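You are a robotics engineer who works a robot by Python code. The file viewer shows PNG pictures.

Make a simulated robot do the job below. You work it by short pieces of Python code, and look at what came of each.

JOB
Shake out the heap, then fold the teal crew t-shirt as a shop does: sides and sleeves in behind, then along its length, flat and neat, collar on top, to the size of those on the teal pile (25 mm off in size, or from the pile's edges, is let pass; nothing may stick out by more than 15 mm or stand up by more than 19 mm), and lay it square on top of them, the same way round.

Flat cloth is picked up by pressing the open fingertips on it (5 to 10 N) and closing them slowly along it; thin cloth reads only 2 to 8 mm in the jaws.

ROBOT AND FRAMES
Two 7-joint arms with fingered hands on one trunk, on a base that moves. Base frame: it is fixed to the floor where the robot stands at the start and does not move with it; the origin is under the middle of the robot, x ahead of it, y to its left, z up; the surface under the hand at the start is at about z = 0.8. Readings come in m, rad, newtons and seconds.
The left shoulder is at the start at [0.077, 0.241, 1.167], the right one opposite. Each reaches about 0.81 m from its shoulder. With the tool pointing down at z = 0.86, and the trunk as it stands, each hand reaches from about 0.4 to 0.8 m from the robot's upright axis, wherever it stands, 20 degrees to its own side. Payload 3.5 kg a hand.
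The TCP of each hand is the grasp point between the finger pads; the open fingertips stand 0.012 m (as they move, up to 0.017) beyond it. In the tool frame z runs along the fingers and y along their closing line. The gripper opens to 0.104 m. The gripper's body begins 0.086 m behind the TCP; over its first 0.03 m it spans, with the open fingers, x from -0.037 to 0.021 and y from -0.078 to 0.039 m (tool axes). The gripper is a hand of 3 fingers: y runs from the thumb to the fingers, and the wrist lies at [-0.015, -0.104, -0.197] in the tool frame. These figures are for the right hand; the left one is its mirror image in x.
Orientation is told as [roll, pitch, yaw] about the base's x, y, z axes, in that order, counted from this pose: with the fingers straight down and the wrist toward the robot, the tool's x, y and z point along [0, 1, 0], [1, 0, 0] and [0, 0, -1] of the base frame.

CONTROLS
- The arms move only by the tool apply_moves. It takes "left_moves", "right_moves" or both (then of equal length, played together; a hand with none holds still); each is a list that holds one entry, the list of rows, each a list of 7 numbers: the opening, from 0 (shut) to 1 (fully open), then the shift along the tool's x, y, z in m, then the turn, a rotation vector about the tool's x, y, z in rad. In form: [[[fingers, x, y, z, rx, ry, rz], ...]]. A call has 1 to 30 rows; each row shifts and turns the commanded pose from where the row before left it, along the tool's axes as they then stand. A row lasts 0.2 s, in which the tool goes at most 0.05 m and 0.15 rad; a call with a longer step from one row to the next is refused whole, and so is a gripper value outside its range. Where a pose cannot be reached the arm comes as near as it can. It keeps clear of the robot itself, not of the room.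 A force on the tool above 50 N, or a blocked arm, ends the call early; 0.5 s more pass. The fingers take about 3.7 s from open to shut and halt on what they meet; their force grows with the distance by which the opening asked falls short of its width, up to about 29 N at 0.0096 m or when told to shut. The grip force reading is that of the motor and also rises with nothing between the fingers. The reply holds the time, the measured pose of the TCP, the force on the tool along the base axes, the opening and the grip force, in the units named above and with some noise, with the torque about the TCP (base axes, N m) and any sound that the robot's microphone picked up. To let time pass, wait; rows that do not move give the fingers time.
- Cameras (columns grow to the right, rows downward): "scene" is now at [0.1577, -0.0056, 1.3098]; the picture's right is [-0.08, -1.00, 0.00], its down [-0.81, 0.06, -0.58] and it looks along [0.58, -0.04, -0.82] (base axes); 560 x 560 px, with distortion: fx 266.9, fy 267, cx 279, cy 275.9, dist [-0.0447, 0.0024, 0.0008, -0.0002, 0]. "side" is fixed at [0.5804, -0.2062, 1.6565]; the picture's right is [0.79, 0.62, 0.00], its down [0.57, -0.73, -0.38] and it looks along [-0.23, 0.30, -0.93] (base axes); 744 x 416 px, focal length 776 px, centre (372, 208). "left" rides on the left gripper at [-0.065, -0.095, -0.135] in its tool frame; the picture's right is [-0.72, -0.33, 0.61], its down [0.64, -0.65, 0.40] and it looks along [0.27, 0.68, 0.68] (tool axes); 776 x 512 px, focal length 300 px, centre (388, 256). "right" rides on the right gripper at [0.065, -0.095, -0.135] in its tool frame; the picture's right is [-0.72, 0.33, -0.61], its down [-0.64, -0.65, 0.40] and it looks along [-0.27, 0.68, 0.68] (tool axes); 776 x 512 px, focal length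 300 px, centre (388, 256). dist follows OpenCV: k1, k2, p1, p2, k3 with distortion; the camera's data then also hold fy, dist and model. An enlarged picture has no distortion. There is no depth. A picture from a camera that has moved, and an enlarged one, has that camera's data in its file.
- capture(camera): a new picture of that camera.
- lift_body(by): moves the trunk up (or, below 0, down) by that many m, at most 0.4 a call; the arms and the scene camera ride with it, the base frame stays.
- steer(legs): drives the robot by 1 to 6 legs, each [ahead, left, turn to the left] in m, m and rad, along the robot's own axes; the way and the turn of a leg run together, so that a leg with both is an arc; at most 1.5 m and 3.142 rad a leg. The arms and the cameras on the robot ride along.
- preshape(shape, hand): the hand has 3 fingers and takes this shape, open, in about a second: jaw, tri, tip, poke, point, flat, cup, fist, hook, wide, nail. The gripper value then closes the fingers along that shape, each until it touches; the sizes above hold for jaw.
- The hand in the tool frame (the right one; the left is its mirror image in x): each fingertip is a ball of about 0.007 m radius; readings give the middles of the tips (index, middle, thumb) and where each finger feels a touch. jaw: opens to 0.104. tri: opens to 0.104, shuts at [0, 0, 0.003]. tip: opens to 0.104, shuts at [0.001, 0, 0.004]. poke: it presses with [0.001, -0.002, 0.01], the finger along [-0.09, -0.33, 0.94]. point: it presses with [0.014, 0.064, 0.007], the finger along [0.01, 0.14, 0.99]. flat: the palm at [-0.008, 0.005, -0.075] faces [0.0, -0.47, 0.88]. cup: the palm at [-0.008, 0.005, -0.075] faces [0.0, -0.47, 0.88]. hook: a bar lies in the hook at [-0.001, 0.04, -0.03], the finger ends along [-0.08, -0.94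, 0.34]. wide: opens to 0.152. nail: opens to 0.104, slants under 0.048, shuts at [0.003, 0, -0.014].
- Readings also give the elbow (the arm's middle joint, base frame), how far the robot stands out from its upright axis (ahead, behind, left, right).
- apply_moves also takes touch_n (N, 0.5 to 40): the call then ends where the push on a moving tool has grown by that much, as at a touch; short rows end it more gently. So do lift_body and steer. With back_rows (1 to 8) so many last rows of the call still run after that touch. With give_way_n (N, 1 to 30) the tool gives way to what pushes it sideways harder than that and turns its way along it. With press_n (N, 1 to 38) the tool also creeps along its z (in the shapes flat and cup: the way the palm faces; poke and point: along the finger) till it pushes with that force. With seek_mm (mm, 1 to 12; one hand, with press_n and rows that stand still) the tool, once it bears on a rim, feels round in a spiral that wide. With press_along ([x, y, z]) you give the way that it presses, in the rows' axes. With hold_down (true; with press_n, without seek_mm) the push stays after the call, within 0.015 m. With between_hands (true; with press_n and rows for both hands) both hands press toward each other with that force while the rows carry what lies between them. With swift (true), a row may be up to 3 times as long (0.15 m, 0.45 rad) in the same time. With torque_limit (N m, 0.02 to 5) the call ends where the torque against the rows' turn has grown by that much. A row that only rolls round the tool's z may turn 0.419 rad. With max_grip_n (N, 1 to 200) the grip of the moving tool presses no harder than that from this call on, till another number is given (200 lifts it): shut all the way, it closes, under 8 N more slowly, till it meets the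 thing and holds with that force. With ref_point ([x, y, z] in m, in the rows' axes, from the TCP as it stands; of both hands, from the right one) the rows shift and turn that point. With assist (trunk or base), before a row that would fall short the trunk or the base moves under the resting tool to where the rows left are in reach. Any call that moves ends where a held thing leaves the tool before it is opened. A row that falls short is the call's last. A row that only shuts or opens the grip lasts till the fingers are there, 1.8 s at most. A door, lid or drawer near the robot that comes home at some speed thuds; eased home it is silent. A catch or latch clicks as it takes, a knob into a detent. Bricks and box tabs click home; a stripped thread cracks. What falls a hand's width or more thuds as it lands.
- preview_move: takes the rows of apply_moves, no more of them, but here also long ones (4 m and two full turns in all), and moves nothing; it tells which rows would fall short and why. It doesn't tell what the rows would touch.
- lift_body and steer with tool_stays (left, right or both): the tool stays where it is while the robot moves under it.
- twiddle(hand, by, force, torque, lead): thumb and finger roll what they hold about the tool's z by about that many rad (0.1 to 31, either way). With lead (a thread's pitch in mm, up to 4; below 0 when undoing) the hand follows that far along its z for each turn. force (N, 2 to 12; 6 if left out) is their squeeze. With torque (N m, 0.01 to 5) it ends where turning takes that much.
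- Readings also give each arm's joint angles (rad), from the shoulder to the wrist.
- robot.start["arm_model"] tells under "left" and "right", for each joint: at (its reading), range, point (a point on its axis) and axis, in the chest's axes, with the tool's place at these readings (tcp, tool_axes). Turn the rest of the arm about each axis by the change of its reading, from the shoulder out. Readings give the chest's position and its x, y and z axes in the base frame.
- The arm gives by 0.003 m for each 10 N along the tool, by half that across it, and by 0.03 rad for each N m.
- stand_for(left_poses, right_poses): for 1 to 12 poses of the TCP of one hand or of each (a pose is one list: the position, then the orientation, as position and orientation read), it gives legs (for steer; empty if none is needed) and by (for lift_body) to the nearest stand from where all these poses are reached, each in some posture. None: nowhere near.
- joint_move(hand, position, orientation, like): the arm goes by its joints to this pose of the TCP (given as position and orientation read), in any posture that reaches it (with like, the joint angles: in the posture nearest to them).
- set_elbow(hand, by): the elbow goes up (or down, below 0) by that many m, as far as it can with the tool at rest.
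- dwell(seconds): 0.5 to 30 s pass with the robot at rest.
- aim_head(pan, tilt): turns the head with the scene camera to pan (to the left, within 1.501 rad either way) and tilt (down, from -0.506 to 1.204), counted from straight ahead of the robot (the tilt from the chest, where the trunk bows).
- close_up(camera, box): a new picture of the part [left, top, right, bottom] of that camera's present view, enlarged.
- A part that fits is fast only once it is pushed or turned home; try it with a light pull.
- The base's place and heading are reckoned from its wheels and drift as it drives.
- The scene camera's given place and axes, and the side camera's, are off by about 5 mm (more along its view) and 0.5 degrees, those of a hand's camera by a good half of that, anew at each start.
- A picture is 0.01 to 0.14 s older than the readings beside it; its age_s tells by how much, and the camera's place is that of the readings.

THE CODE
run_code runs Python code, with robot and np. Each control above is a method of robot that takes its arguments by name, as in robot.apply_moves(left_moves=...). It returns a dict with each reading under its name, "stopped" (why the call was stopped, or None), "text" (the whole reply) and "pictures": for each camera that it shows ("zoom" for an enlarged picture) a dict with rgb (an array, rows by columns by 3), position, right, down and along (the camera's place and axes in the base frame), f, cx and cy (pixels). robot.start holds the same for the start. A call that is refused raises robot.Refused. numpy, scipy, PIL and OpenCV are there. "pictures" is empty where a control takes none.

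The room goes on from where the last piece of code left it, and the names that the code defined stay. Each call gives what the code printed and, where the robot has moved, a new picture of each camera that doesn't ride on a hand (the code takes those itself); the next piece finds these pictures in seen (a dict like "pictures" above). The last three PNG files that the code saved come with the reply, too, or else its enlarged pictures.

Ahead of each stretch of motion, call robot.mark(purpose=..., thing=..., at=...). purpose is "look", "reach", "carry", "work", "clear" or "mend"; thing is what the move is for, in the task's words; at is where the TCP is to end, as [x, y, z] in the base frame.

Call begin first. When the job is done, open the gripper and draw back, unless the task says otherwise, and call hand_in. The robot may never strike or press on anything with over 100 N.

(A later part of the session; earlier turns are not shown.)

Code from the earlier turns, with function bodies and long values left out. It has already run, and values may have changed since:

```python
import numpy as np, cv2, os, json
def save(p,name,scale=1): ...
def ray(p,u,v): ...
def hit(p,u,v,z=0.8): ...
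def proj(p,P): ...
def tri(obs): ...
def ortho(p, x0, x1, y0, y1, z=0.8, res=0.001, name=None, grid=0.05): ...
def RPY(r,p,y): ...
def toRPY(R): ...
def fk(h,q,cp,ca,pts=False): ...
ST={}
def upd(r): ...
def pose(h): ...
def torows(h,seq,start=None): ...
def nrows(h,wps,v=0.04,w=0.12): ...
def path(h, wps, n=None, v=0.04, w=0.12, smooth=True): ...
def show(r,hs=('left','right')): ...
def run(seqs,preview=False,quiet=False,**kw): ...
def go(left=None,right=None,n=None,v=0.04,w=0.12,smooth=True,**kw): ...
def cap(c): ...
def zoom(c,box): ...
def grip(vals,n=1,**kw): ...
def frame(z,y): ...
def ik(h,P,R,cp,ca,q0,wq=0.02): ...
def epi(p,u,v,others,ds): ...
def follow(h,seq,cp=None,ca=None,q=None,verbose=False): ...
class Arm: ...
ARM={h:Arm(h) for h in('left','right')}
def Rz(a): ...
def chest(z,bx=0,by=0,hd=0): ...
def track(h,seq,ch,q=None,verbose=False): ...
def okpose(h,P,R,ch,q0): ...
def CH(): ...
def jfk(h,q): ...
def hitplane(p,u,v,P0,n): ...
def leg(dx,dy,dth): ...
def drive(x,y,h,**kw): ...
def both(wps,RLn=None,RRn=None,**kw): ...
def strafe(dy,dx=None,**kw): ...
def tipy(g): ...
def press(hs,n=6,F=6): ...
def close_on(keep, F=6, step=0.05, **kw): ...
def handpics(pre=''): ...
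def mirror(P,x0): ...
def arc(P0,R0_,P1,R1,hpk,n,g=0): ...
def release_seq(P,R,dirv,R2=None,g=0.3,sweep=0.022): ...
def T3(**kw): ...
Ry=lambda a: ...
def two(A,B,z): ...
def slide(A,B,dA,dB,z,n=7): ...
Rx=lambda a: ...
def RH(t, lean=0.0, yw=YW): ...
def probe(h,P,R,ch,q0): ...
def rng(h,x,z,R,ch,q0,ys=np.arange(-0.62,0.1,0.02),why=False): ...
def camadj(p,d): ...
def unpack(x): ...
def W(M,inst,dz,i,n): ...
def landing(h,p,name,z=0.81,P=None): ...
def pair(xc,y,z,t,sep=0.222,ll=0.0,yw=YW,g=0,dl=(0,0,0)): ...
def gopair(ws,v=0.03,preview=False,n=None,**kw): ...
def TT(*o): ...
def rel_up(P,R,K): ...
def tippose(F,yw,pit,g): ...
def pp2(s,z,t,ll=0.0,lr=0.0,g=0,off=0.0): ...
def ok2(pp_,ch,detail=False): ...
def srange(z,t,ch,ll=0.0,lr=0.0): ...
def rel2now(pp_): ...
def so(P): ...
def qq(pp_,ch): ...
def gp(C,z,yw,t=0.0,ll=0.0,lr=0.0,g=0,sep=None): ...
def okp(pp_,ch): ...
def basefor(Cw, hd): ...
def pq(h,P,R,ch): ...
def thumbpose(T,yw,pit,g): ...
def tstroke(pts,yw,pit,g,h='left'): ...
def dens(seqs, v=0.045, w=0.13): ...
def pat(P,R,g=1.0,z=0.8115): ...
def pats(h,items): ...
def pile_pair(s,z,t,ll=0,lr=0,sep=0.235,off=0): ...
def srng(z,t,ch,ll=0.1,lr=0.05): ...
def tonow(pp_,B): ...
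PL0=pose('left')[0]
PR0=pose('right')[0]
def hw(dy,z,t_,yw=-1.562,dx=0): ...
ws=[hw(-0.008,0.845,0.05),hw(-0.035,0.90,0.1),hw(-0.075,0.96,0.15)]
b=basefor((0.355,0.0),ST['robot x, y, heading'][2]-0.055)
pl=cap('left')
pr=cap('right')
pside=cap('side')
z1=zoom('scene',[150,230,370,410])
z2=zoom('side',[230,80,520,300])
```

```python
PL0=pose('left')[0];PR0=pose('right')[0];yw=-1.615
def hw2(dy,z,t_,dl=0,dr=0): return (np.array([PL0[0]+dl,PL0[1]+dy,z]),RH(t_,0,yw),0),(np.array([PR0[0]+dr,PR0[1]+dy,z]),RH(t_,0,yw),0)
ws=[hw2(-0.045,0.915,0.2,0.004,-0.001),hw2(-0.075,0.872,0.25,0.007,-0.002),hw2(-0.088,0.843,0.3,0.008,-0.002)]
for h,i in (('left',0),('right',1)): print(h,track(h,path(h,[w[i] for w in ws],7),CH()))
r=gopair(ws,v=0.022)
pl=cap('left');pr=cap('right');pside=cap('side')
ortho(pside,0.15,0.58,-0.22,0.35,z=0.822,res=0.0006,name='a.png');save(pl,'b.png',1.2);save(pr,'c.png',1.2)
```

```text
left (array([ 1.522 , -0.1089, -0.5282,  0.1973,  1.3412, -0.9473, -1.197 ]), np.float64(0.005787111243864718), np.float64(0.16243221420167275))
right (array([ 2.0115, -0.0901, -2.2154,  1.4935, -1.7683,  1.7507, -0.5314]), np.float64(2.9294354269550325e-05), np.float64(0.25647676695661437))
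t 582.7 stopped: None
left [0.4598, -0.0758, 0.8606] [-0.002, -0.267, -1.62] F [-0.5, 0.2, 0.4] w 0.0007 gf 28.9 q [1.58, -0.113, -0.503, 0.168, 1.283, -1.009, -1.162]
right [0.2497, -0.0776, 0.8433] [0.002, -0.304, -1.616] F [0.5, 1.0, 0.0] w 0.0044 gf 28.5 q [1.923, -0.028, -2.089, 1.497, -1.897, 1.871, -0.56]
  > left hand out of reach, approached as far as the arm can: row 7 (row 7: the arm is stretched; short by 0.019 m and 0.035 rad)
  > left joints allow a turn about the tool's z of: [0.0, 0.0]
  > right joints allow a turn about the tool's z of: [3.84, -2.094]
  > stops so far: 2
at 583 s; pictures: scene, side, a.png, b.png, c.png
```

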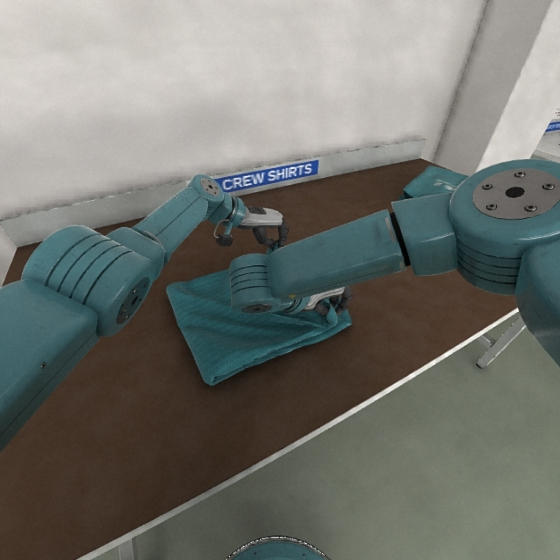

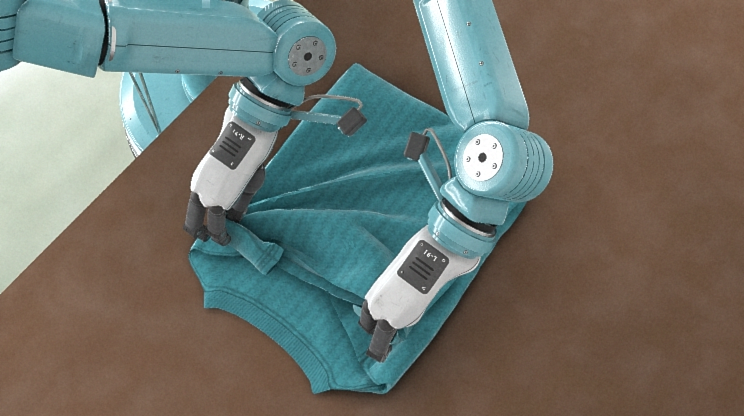

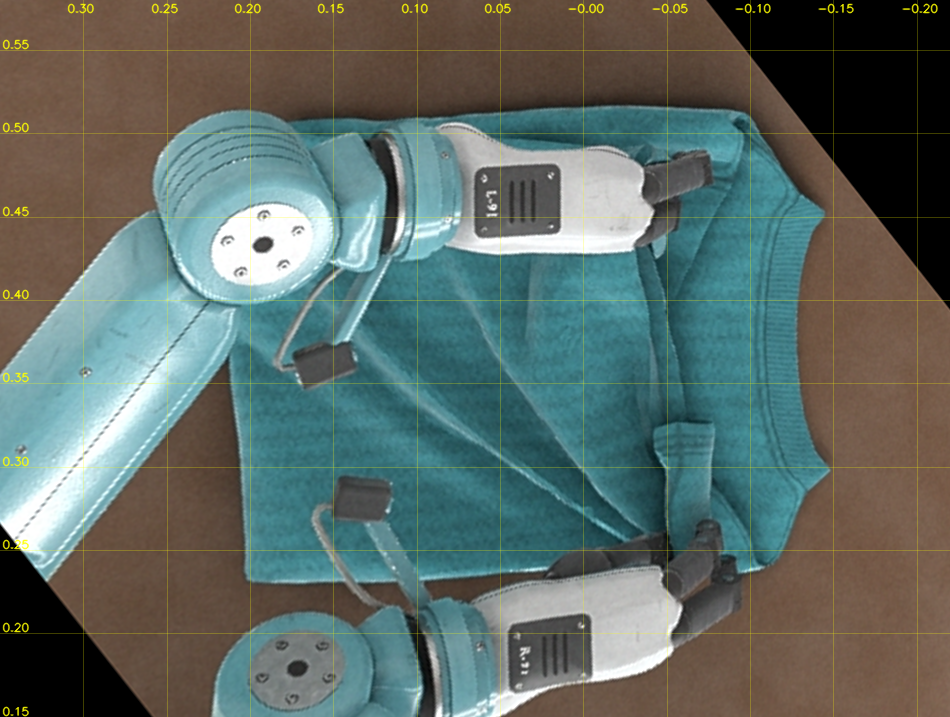

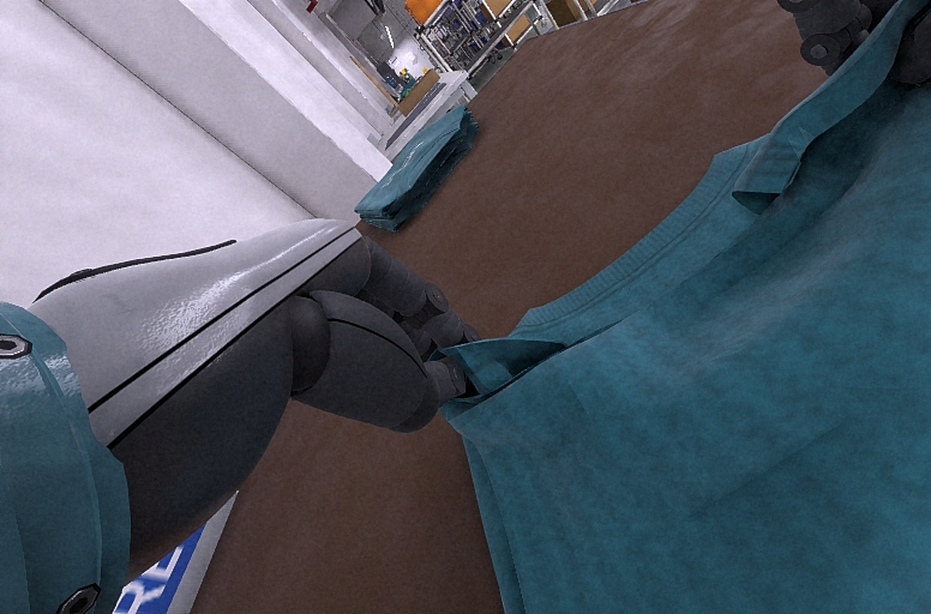

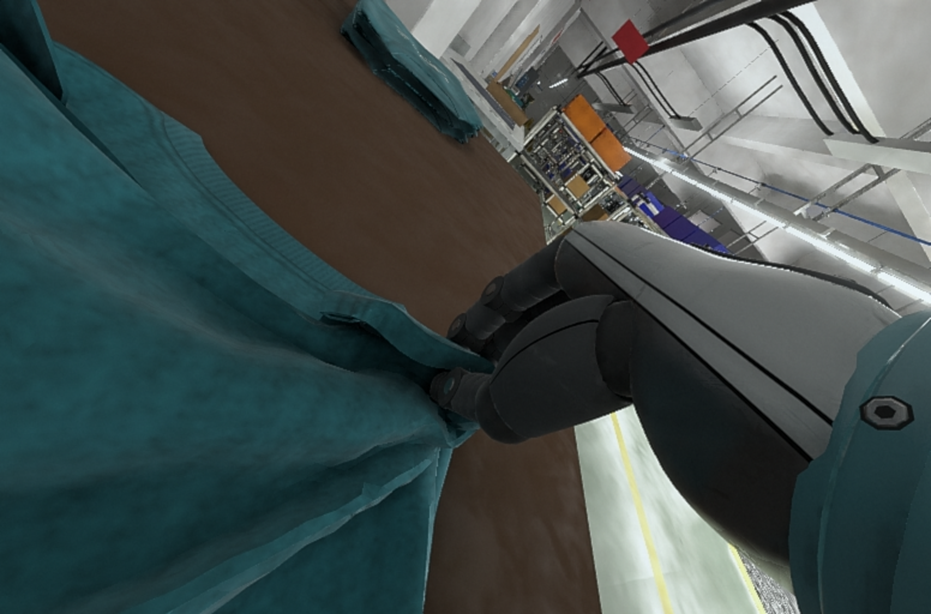

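```python
cur=tuple((*pose(h),0) for h in ('left','right'))
for B in ((-0.10,0.26,-0.85),(-0.09,0.24,-0.85),(-0.09,0.27,-1.0),(-0.11,0.22,-0.7)):
    ch=chest(1.11,*B);print(B)
    print('  now',qq(cur,ch))
    for y,z,t_ in ((-0.125,0.815,-0.08),(-0.15,0.83,0.0),(-0.11,0.95,0.2),(-0.13,1.10,0.3),(-0.2,1.10,0.35)):
        print('  ',y,z,t_,qq(gp((0.355,y),z,-1.615,t_,0.0,0.0,0,0.235),ch))
```

```text
(-0.1, 0.26, -0.85)
  now [('l', 0.08, 0.22, 0.1123, 0.05), ('r', 1.47, -0.35, 0.0001, 0.05)]
   -0.125 0.815 -0.08 [('l', 0.08, 0.04, 0.0456, 0.05), ('r', 1.57, -0.03, 0.0002, 0.37)]
   -0.15 0.83 0.0 [('l', 0.08, 0.03, 0.0414, 0.05), ('r', 1.57, -0.03, 0.0002, 0.38)]
   -0.11 0.95 0.2 [('l', 0.08, 0.14, 0.0854, 0.05), ('r', 1.62, -0.19, 0.0, 0.21)]
   -0.13 1.1 0.3 [('l', 0.08, 0.12, 0.0648, 0.05), ('r', 1.48, -0.16, 0.0, 0.18)]
   -0.2 1.1 0.35 [('l', 0.08, 0.04, 0.0351, 0.05), ('r', 1.47, -0.05, 0.0, 0.21)]
(-0.09, 0.24, -0.85)
  now [('l', 0.08, 0.25, 0.1269, 0.05), ('r', 1.52, -0.35, 0.0032, 0.05)]
   -0.125 0.815 -0.08 [('l', 0.08, 0.05, 0.0617, 0.05), ('r', 1.63, -0.05, 0.0002, 0.35)]
   -0.15 0.83 0.0 [('l', 0.08, 0.04, 0.0576, 0.05), ('r', 1.63, -0.04, 0.0002, 0.36)]
   -0.11 0.95 0.2 [('l', 0.08, 0.16, 0.1008, 0.05), ('r', 1.66, -0.22, 0.0, 0.18)]
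   -0.13 1.1 0.3 [('l', 0.08, 0.14, 0.0796, 0.05), ('r', 1.52, -0.17, 0.0, 0.17)]
   -0.2 1.1 0.35 [('l', 0.08, 0.05, 0.0505, 0.05), ('r', 1.54, -0.06, 0.0, 0.2)]
(-0.09, 0.27, -1.0)
  now [('l', 0.08, 0.4, 0.136, 0.05), ('r', 1.44, -0.35, 0.0172, 0.05)]
   -0.125 0.815 -0.08 [('l', 0.08, 0.2, 0.0708, 0.05), ('r', 1.41, -0.18, 0.0, 0.22)]
   -0.15 0.83 0.0 [('l', 0.08, 0.19, 0.0668, 0.05), ('r', 1.41, -0.18, 0.0, 0.22)]
   -0.11 0.95 0.2 [('l', 0.08, 0.31, 0.11, 0.05), ('r', 1.49, -0.31, 0.0, 0.09)]
   -0.13 1.1 0.3 [('l', 0.08, 0.28, 0.0883, 0.05), ('r', 1.34, -0.28, 0.0001, 0.12)]
   -0.2 1.1 0.35 [('l', 0.08, 0.2, 0.0593, 0.05), ('r', 1.31, -0.19, 0.0, 0.21)]
(-0.11, 0.22, -0.7)
  now [('l', 0.08, 0.11, 0.0989, 0.05), ('r', 1.55, -0.34, 0.0, 0.06)]
   -0.125 0.815 -0.08 [('l', 0.08, -0.07, 0.0349, 0.05), ('r', 1.72, 0.05, 0.0002, 0.39)]
   -0.15 0.83 0.0 [('l', 0.08, -0.08, 0.0307, 0.05), ('r', 1.73, 0.06, 0.0002, 0.37)]
   -0.11 0.95 0.2 [('l', 0.08, 0.03, 0.0731, 0.05), ('r', 1.73, -0.15, 0.0, 0.24)]
   -0.13 1.1 0.3 [('l', 0.08, 0.02, 0.0533, 0.05), ('r', 1.59, -0.1, 0.0, 0.15)]
   -0.2 1.1 0.35 [('l', 0.08, -0.07, 0.0246, 0.05), ('r', 1.63, 0.02, 0.0, 0.17)]
at 583 s; pictures: none, as the robot has not moved
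```

```python
tg=(np.array([0.463,-0.088,0.848]),RH(0.3,0.22,-1.615),0)
print(pq('left',tg[0],tg[1],CH()))
sq={'left':path('left',[tg],4)}
run(sq,preview=True)
q,e,w_,m=probe('left',tg[0],tg[1],CH(),[1.5,0.0,-0.5,0.7,1.2,-1.1,-0.9]);print(q.round(3),e)
print([x for x in dir(ARM['left']) if not x.startswith('__')]);print(ARM['left'].lo,ARM['left'].hi)
```

```text
(0.78, 0.0001, 0.52, 0.57)
preview 4 rows: every row is in reach
left fingertips at the last pose, as now bent (base frame): [[0.457, -0.088, 0.846], [0.476, -0.102, 0.849], [0.467, -0.093, 0.855]]
[ 1.305  0.016 -0.644  0.777  1.051 -0.869 -0.837] 9.495234297599212e-05
['K', 'K2', 'a', 'at', 'ax', 'fk', 'hi', 'ik', 'lo', 'p', 'tcp']
[-1.1519 -0.4014 -2.5656  0.0349 -2.8623 -2.0071 -3.002 ] [2.9671 2.5656 2.5656 2.5133 2.8623 2.0071 3.002 ]
at 584 s; pictures: scene, side
```

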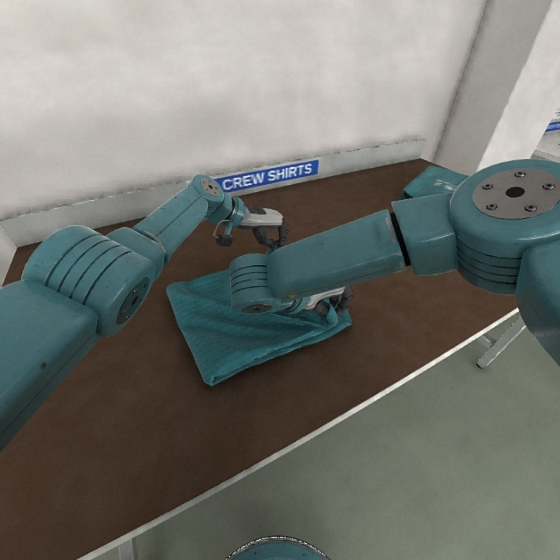

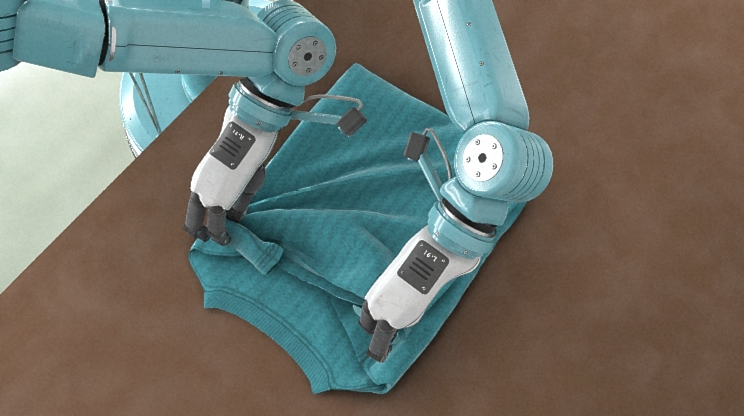

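```python
tg=(np.array([0.464,-0.098,0.845]),RH(0.3,0.22,-1.615),0)
print(pq('left',tg[0],tg[1],CH()))
mid=(np.array([0.461,-0.082,0.857]),RH(0.29,0.14,-1.617),0)
r=run({'left':path('left',[mid,tg],5)})
pside=cap('side');ortho(pside,0.15,0.58,-0.22,0.35,z=0.822,res=0.0006,name='a.png')
```

```text
(0.67, 0.0001, 0.46, 0.57)
t 585.5 stopped: None
left [0.4634, -0.0976, 0.8454] [0.22, -0.3, -1.611] F [0.1, 0.5, 0.2] w 0.0007 gf 29.1 q [1.346, -0.016, -0.688, 0.675, 1.11, -0.819, -0.876]
  > left joints allow a turn about the tool's z of: [0.175, -0.524]
  > stops so far: 2
at 585 s; pictures: scene, side, a.png
```

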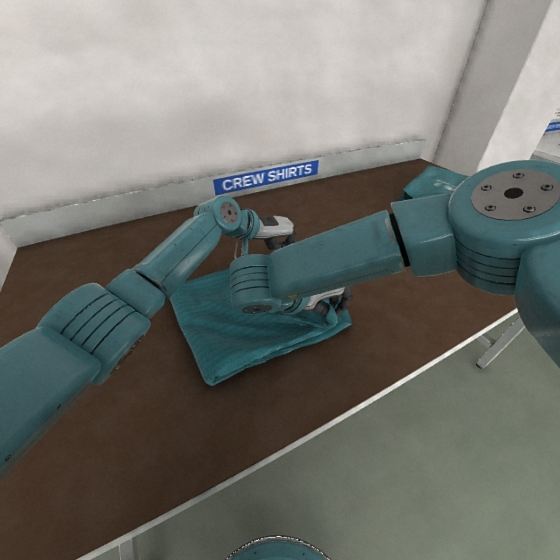

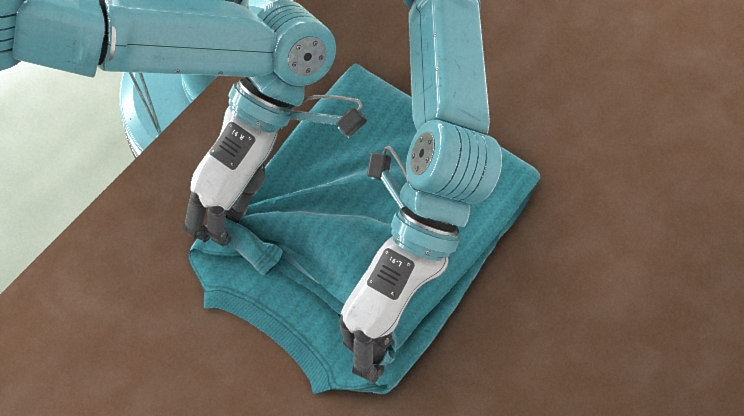

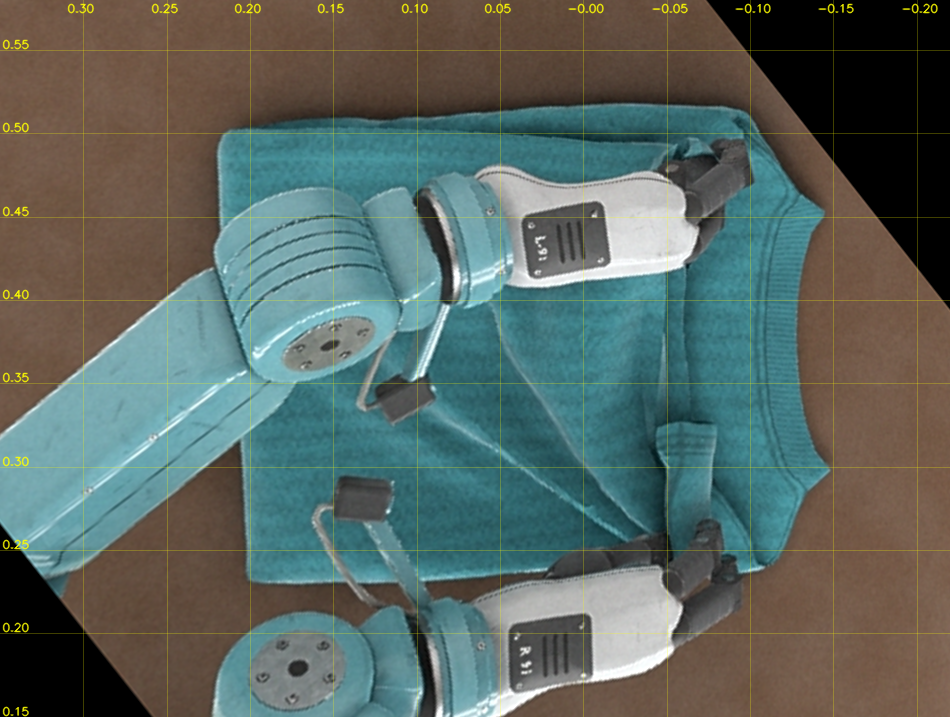

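```python
cur=tuple((*pose(h),0) for h in ('left','right'))
for B in ((-0.12,0.26,-0.75),(-0.12,0.28,-0.85),(-0.13,0.25,-0.65),(-0.11,0.31,-0.95)):
    ch=chest(1.11,*B);print(B)
    print('  now',qq(cur,ch))
    for y,z,t_ in ((-0.11,0.815,-0.08),(-0.15,0.83,0.0),(-0.11,0.95,0.2),(-0.16,1.10,0.3),(-0.22,1.10,0.35)):
        print('  ',y,z,t_,qq(gp((0.362,y),z,-1.615,t_,0.0,0.0,0,0.235),ch))
```

```text
(-0.12, 0.26, -0.75)
  now [('l', 1.54, 0.49, 0.0, 0.89), ('r', 1.48, -0.3, 0.0, 0.1)]
   -0.11 0.815 -0.08 [('l', 0.84, 0.23, 0.0, 0.63), ('r', 1.57, 0.01, 0.0002, 0.41)]
   -0.15 0.83 0.0 [('l', 0.62, 0.12, 0.0001, 0.52), ('r', 1.56, 0.04, 0.0002, 0.4)]
   -0.11 0.95 0.2 [('l', 1.2, 0.38, 0.0, 0.73), ('r', 1.6, -0.14, 0.0, 0.25)]
   -0.16 1.1 0.3 [('l', 0.81, 0.2, 0.0, 0.6), ('r', 1.46, -0.06, 0.0, 0.18)]
   -0.22 1.1 0.35 [('l', 0.2, -0.04, 0.0061, 0.16), ('r', 1.45, 0.04, 0.0, 0.21)]
(-0.12, 0.28, -0.85)
  now [('l', 1.6, 0.59, 0.0, 0.92), ('r', 1.36, -0.35, 0.0001, 0.05)]
   -0.11 0.815 -0.08 [('l', 0.93, 0.35, 0.0, 0.75), ('r', 1.42, -0.09, 0.0003, 0.31)]
   -0.15 0.83 0.0 [('l', 0.75, 0.25, 0.0, 0.65), ('r', 1.4, -0.06, 0.0002, 0.34)]
   -0.11 0.95 0.2 [('l', 1.26, 0.49, 0.0, 0.72), ('r', 1.47, -0.21, 0.0, 0.19)]
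   -0.16 1.1 0.3 [('l', 0.91, 0.32, 0.0, 0.66), ('r', 1.31, -0.14, 0.0, 0.2)]
   -0.22 1.1 0.35 [('l', 0.34, 0.09, 0.0003, 0.31), ('r', 1.28, -0.07, 0.0, 0.24)]
(-0.13, 0.25, -0.65)
  now [('l', 1.4, 0.36, 0.0, 0.76), ('r', 1.55, -0.24, 0.0, 0.16)]
   -0.11 0.815 -0.08 [('l', 0.47, 0.02, 0.0003, 0.42), ('r', 1.65, 0.1, 0.0002, 0.4)]
   -0.15 0.83 0.0 [('l', 0.2, -0.11, 0.0089, 0.16), ('r', 1.65, 0.14, 0.0002, 0.38)]
   -0.11 0.95 0.2 [('l', 1.0, 0.23, 0.0, 0.63), ('r', 1.67, -0.06, 0.0, 0.25)]
   -0.16 1.1 0.3 [('l', 0.4, -0.0, 0.0002, 0.36), ('r', 1.54, 0.02, 0.0, 0.17)]
   -0.22 1.1 0.35 [('l', 0.2, -0.13, 0.0243, 0.16), ('r', 1.54, 0.12, 0.0, 0.18)]
(-0.11, 0.31, -0.95)
  now [('l', 1.64, 0.66, 0.0, 0.87), ('r', 1.29, -0.35, 0.0002, 0.05)]
   -0.11 0.815 -0.08 [('l', 1.01, 0.44, 0.0, 0.76), ('r', 1.29, -0.16, 0.0, 0.25)]
   -0.15 0.83 0.0 [('l', 0.84, 0.35, 0.0, 0.75), ('r', 1.26, -0.13, 0.0, 0.27)]
   -0.11 0.95 0.2 [('l', 1.32, 0.58, 0.0, 0.73), ('r', 1.38, -0.25, 0.0, 0.15)]
   -0.16 1.1 0.3 [('l', 0.98, 0.41, 0.0, 0.65), ('r', 1.19, -0.2, 0.0, 0.2)]
   -0.22 1.1 0.35 [('l', 0.54, 0.21, 0.0002, 0.51), ('r', 1.12, -0.15, 0.0, 0.26)]
at 585 s; pictures: none, as the robot has not moved
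```

```python
def guard(sq,ch=None,q4=0.5):
    ok=True
    for h in sq:
        c,C=CH() if ch is None else ch;q=np.array(ST[h+'_joint angles']);A=ARM[h];we=0;mq=9;mm=9
        for p,R,g in sq[h]:
            q,e,_=A.ik(C.T@(np.array(p)-c),C.T@R,q);we=max(we,e);mq=min(mq,q[3]);mm=min(mm,np.minimum(q-A.lo,A.hi-q).min())
        print(h,'rows',len(sq[h]),'err',round(we,4),'min q4',round(mq,2),'margin',round(mm,2))
        ok&=we<0.002 and mq>q4
    return ok
def safe(sq,**kw):
    sq=dens(sq)
    if not guard(sq): print('NOT RUN');return None
    return run(sq,**kw)
drive(-0.112,0.262,-0.75,tool_stays='both')
PL,RL=pose('left');PR,RR=pose('right')
d=np.array([-0.04,-1,0]);PL2=PL+[0.010,0,-0.008];PR2=PR+[0,0,-0.007]
sL=[(PL2,RH(0.3,0.12,-1.615),0)]+release_seq(PL2,RH(0.3,0.12,-1.615),d,R2=RH(0.12,0.05,-1.615),g=0.32,sweep=0.03)
sR=[(PR2,RR,0)]+release_seq(PR2,RR,d,R2=RH(0.12,0.0,-1.615),g=0.32,sweep=0.042)
sq={'left':sL,'right':sR}
print(guard(dens(sq)))
```

```text
t 588.1 stopped: None
left [0.4653, -0.0946, 0.8449] [0.225, -0.3, -1.607] F [-0.1, 0.1, -0.1] w 0.0011 gf 28.5 q [0.993, 0.497, -0.661, 1.552, 0.881, -0.939, -0.316]
right [0.251, -0.0755, 0.8432] [0.0, -0.3, -1.606] F [-0.2, 0.2, 0.0] w 0.0044 gf 28.9 q [1.904, -0.264, -2.039, 1.497, -1.902, 1.902, -0.546]
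  > stops so far: 2
base [-0.1161, 0.258, -0.75] [0.7, 0.24, 0.44, 0.3]
left rows 11 err 0.0 min q4 1.06 margin 0.7
right rows 11 err 0.0003 min q4 1.49 margin 0.11
True
at 588 s; pictures: scene, side
```

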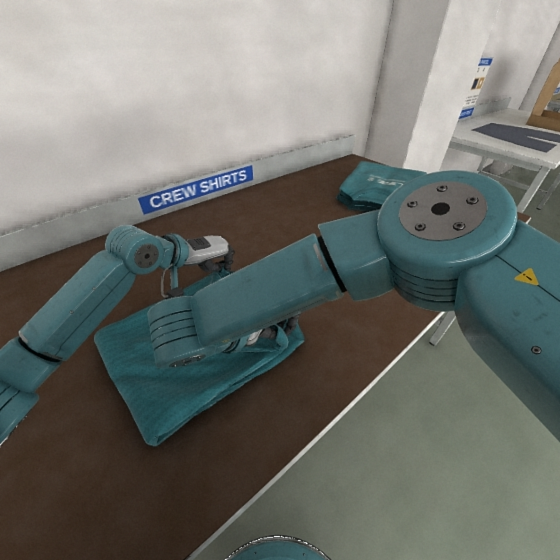

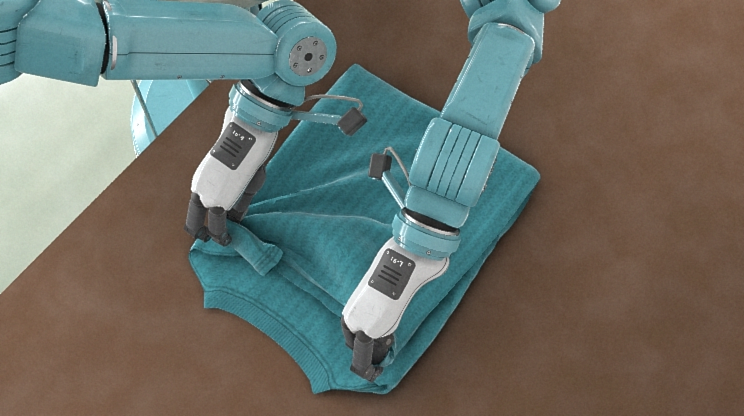

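```python
robot.mark(purpose='clear',thing='teal t-shirt: let the hem go',at=[0.36,-0.12,0.915])
r=safe(sq)
pl=cap('left');pr=cap('right');pside=cap('side')
ortho(pside,0.15,0.58,-0.22,0.35,z=0.822,res=0.0006,name='a.png');save(pl,'b.png',1.2);save(pr,'c.png',1.2)
```

```text
left rows 11 err 0.0 min q4 1.06 margin 0.7
right rows 11 err 0.0003 min q4 1.49 margin 0.11
t 590.7 stopped: None
left [0.4743, -0.124, 0.9165] [0.051, -0.122, -1.618] F [-0.4, 0.4, 0.4] w 0.0318 gf 0.0 q [1.36, 0.344, -0.705, 1.171, 1.1, -1.25, -0.386]
right [0.2494, -0.111, 0.9162] [0.003, -0.119, -1.614] F [-0.2, 0.4, -1.3] w 0.034 gf 0.2 q [2.039, -0.026, -1.855, 1.604, -1.817, 1.868, -0.717]
  > left joints allow a turn about the tool's z of: [0.524, -1.222]
  > right joints allow a turn about the tool's z of: [4.189, -1.92]
  > stops so far: 2
at 591 s; pictures: scene, side, a.png, b.png, c.png
```

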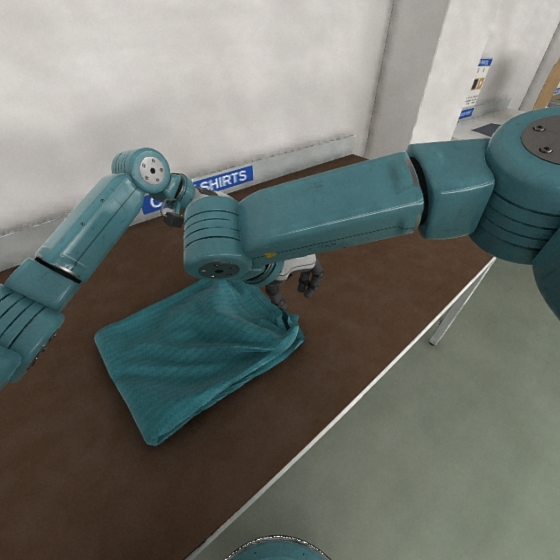

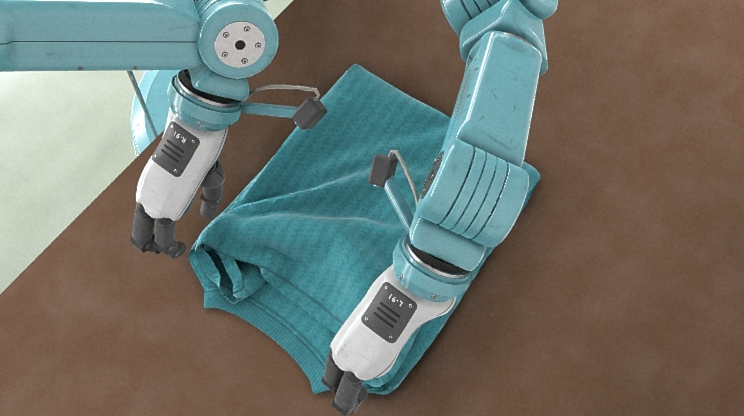

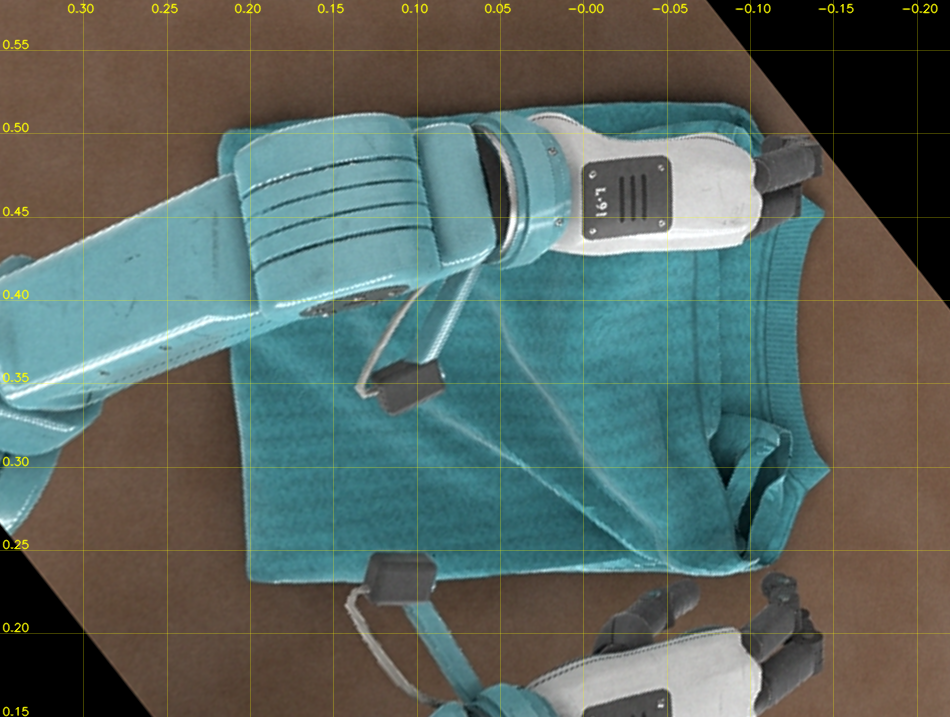

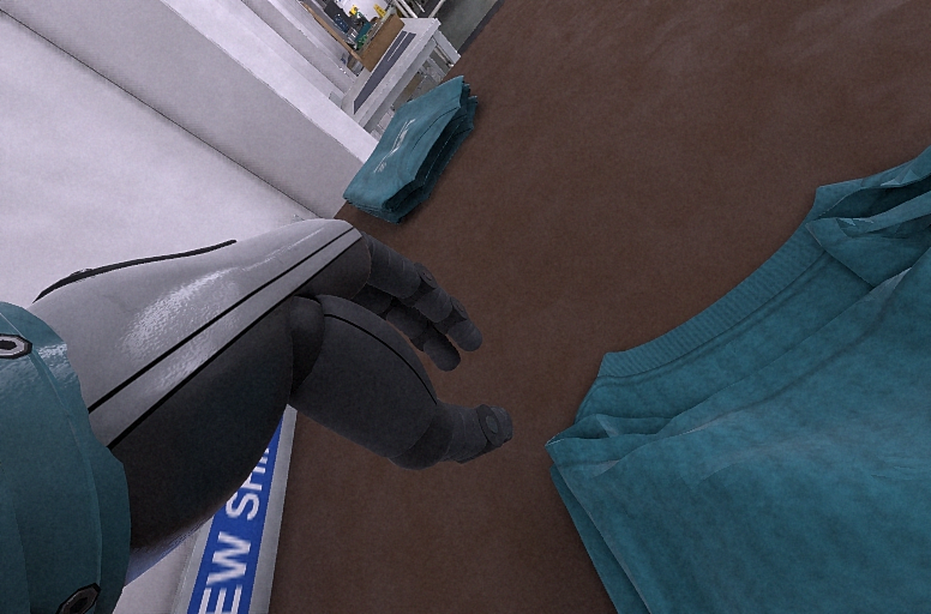

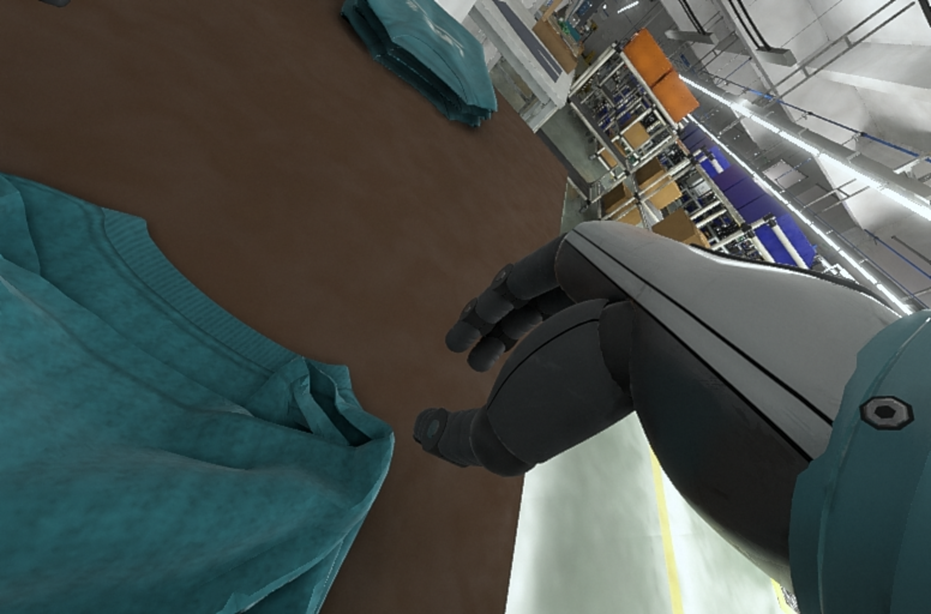

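```python
z1=zoom('side',[170,215,300,320]);save(z1,'a.png',1.5)
z2=zoom('right',[180,260,360,430]);save(z2,'b.png',1.5)
z3=zoom('scene',[220,275,320,375]);save(z3,'c.png',1.6)
```

```text
at 591 s; pictures: a.png, b.png, c.png
```

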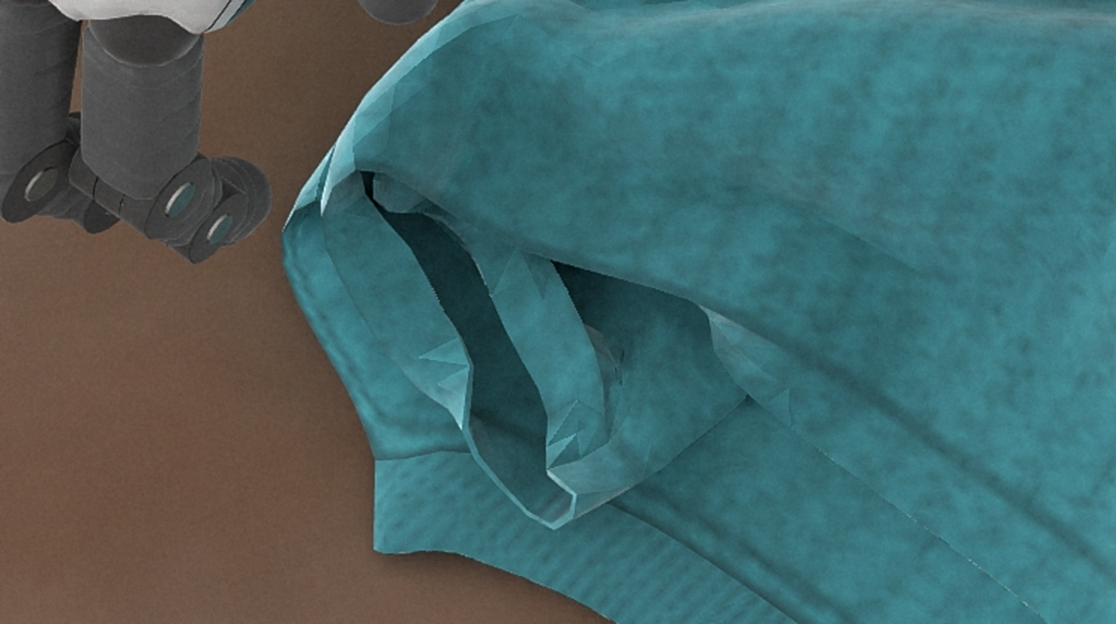

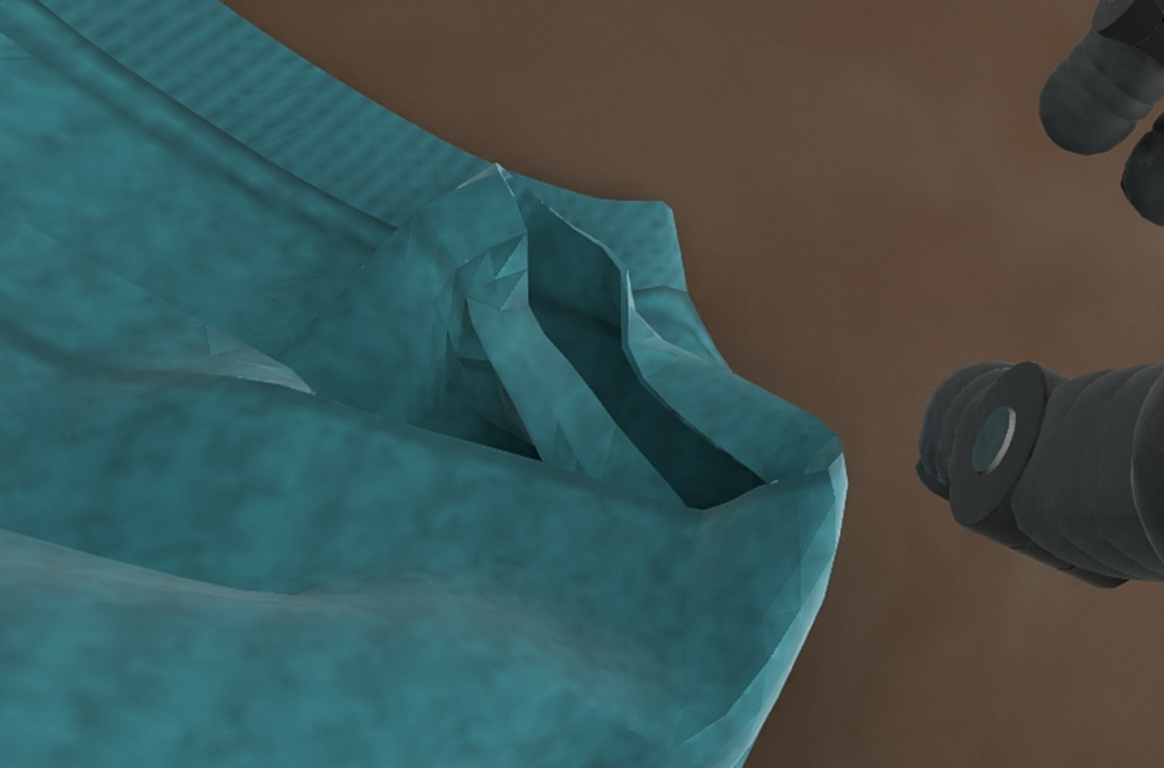

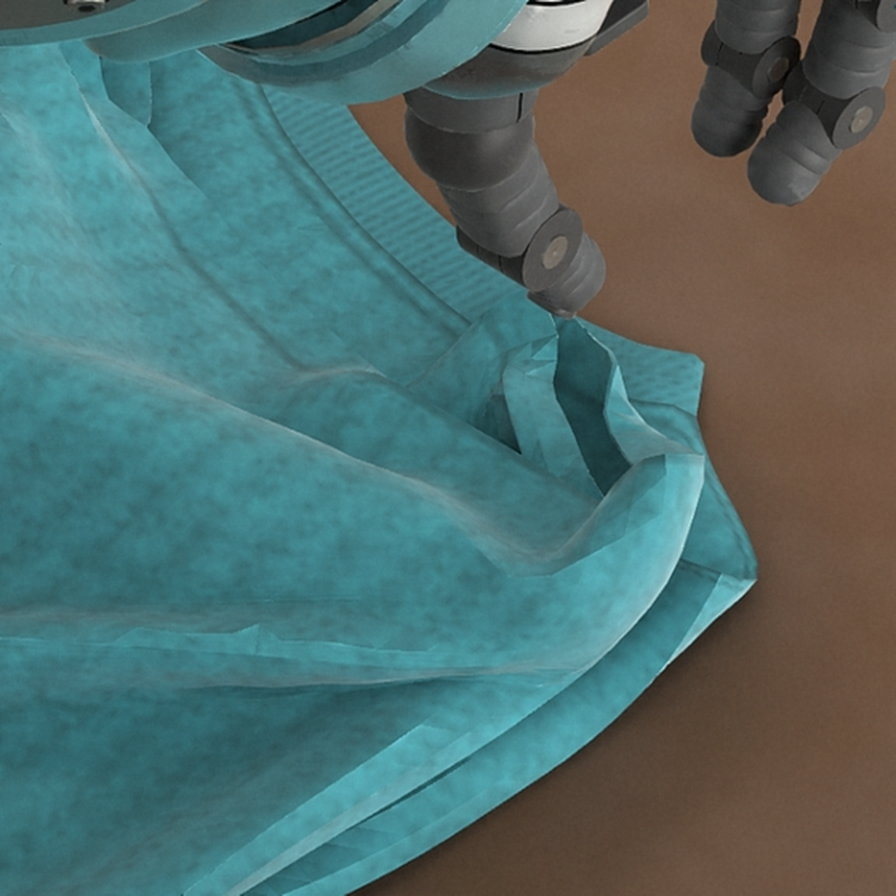

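```python
z4=zoom('left',[430,260,600,450]);save(z4,'a.png',1.5)
nN_o=TT((z2,1.5,668,203),(z3,1.6,700,355),(pl,1.2,817,186));print('near neck odo',nN_o)
nF_o=TT((pl,1.2,606,352),(pr,1.2,147,219));print('far neck odo',nF_o)
print('near neck true',hit(z1,375/1.5,550/1.5,0.808),'near shoulder true',hit(z1,283/1.5,235/1.5,0.805),hit(z1,372/1.5,457/1.5,0.806))
print('far neck true',hit(pside,311,393,0.808))
print('near shoulder corner odo',hit(z3,757/1.6,578/1.6,0.803))
print('hem near corner',TT((z2,1.5,838,440),(z3,1.6,700,456)),'flap tip',TT((z2,1.5,497,163),(z3,1.6,556,316)))
ortho(pl,0.38,0.56,-0.20,0.0,z=0.82,res=0.0003,name='b.png',grid=0.02)
ortho(pr,0.18,0.36,-0.20,0.0,z=0.82,res=0.0003,name='c.png',grid=0.02)
```

```text
near neck odo (array([ 0.2754, -0.1591,  0.7993]), array([0.0013, 0.0005, 0.0009]))
far neck odo (array([ 0.4314, -0.1632,  0.8025]), array([0.0003, 0.0003]))
near neck true [ 0.294  -0.1467  0.808 ] near shoulder true [ 0.236  -0.1114  0.805 ] [ 0.2805 -0.1336  0.806 ]
far neck true [ 0.4486 -0.145   0.808 ]
near shoulder corner odo [ 0.2195 -0.1208  0.803 ]
hem near corner (array([ 0.2369, -0.1173,  0.8339]), array([0.0007, 0.0007])) flap tip (array([ 0.3074, -0.1419,  0.8018]), array([0.0014, 0.0014]))
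at 591 s; pictures: a.png, b.png, c.png
```

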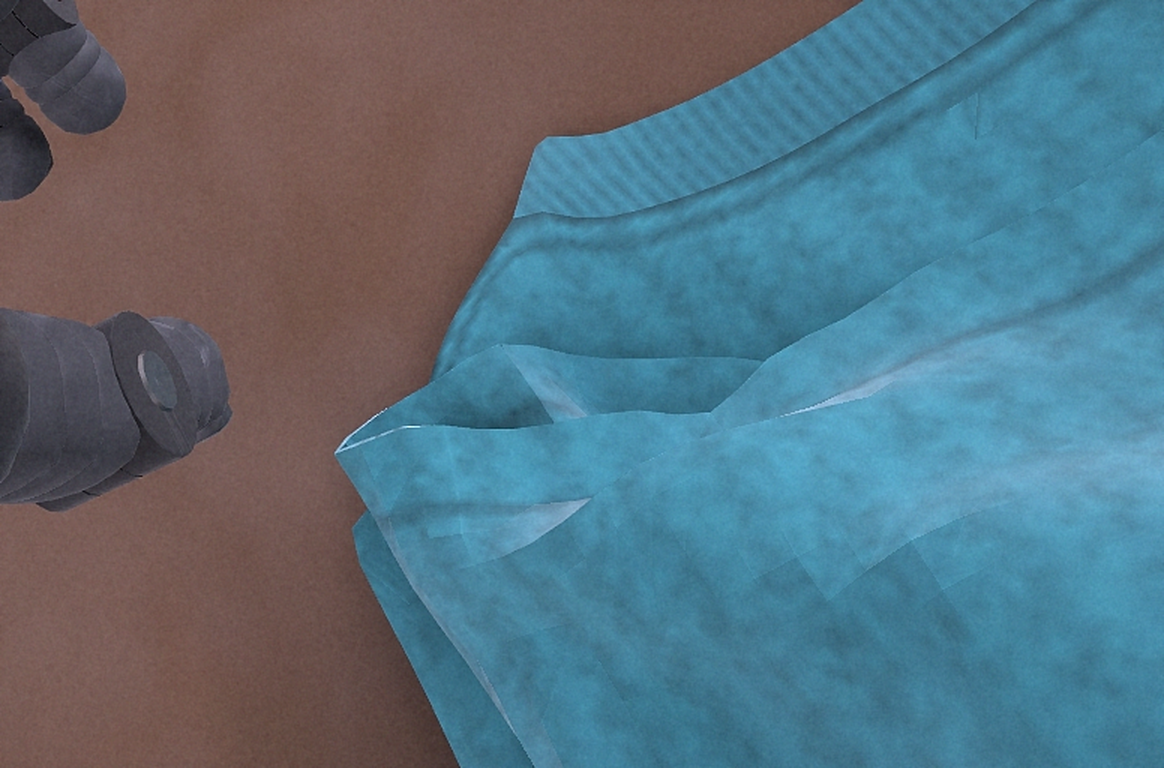

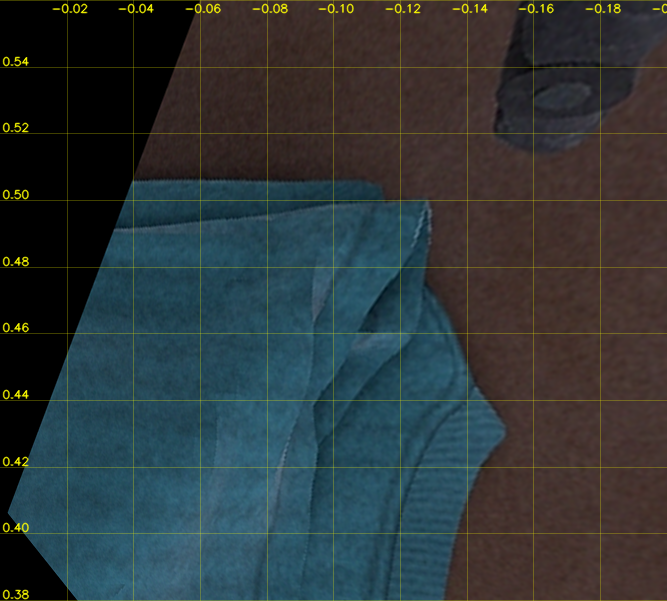

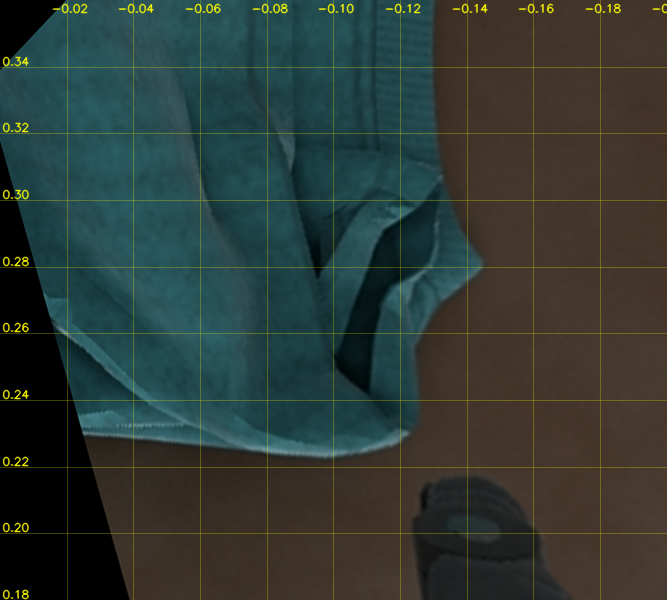

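```python
YP=-1.60
def thumbRH(T,t,g,lean=0.0,yw=YP):
    R=RH(t,lean,yw);return (np.array(T,float)-R@np.array([0,-tipy(g)-0.001,0.0025]),R,g)
gO=0.64
TL=np.array([0.475,-0.073,0.8215]);TR=np.array([0.245,-0.072,0.8215])
robot.mark(purpose='reach',thing='folded teal t-shirt: shoulder corners, all layers',at=[0.36,-0.112,0.816])
sq={h:path(h,[thumbRH(T+[0,0,0.04],-0.03,gO),thumbRH(T+[0,0,0.018],-0.07,gO),thumbRH(T,-0.07,gO)],7) for h,T in (('left',TL),('right',TR))}
r=safe(sq)
pl=cap('left');pr=cap('right');landing('left',pl,'a.png',z=0.807);landing('right',pr,'b.png',z=0.807);z1=zoom('side',[150,190,450,416]);save(z1,'c.png',1.5)
```

```text
left rows 7 err 0.0 min q4 0.92 margin 0.67
right rows 7 err 0.0003 min q4 1.6 margin 0.26
t 592.6 stopped: None
left [0.4731, -0.1135, 0.8216] [-0.002, 0.073, -1.602] F [-0.3, 0.7, 1.0] w 0.0662 gf 0.1 q [1.332, 0.25, -0.78, 0.916, 1.058, -1.241, -0.464]
right [0.2437, -0.113, 0.8216] [0.0, 0.066, -1.599] F [-0.4, 0.2, 0.6] w 0.064 gf 0.0 q [1.901, 0.044, -1.967, 1.599, -1.855, 1.611, -0.705]
  > left joints allow a turn about the tool's z of: [0.349, -1.396]
  > right joints allow a turn about the tool's z of: [2.094, -1.745]
  > stops so far: 2
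at 593 s; pictures: scene, side, a.png, b.png, c.png
```

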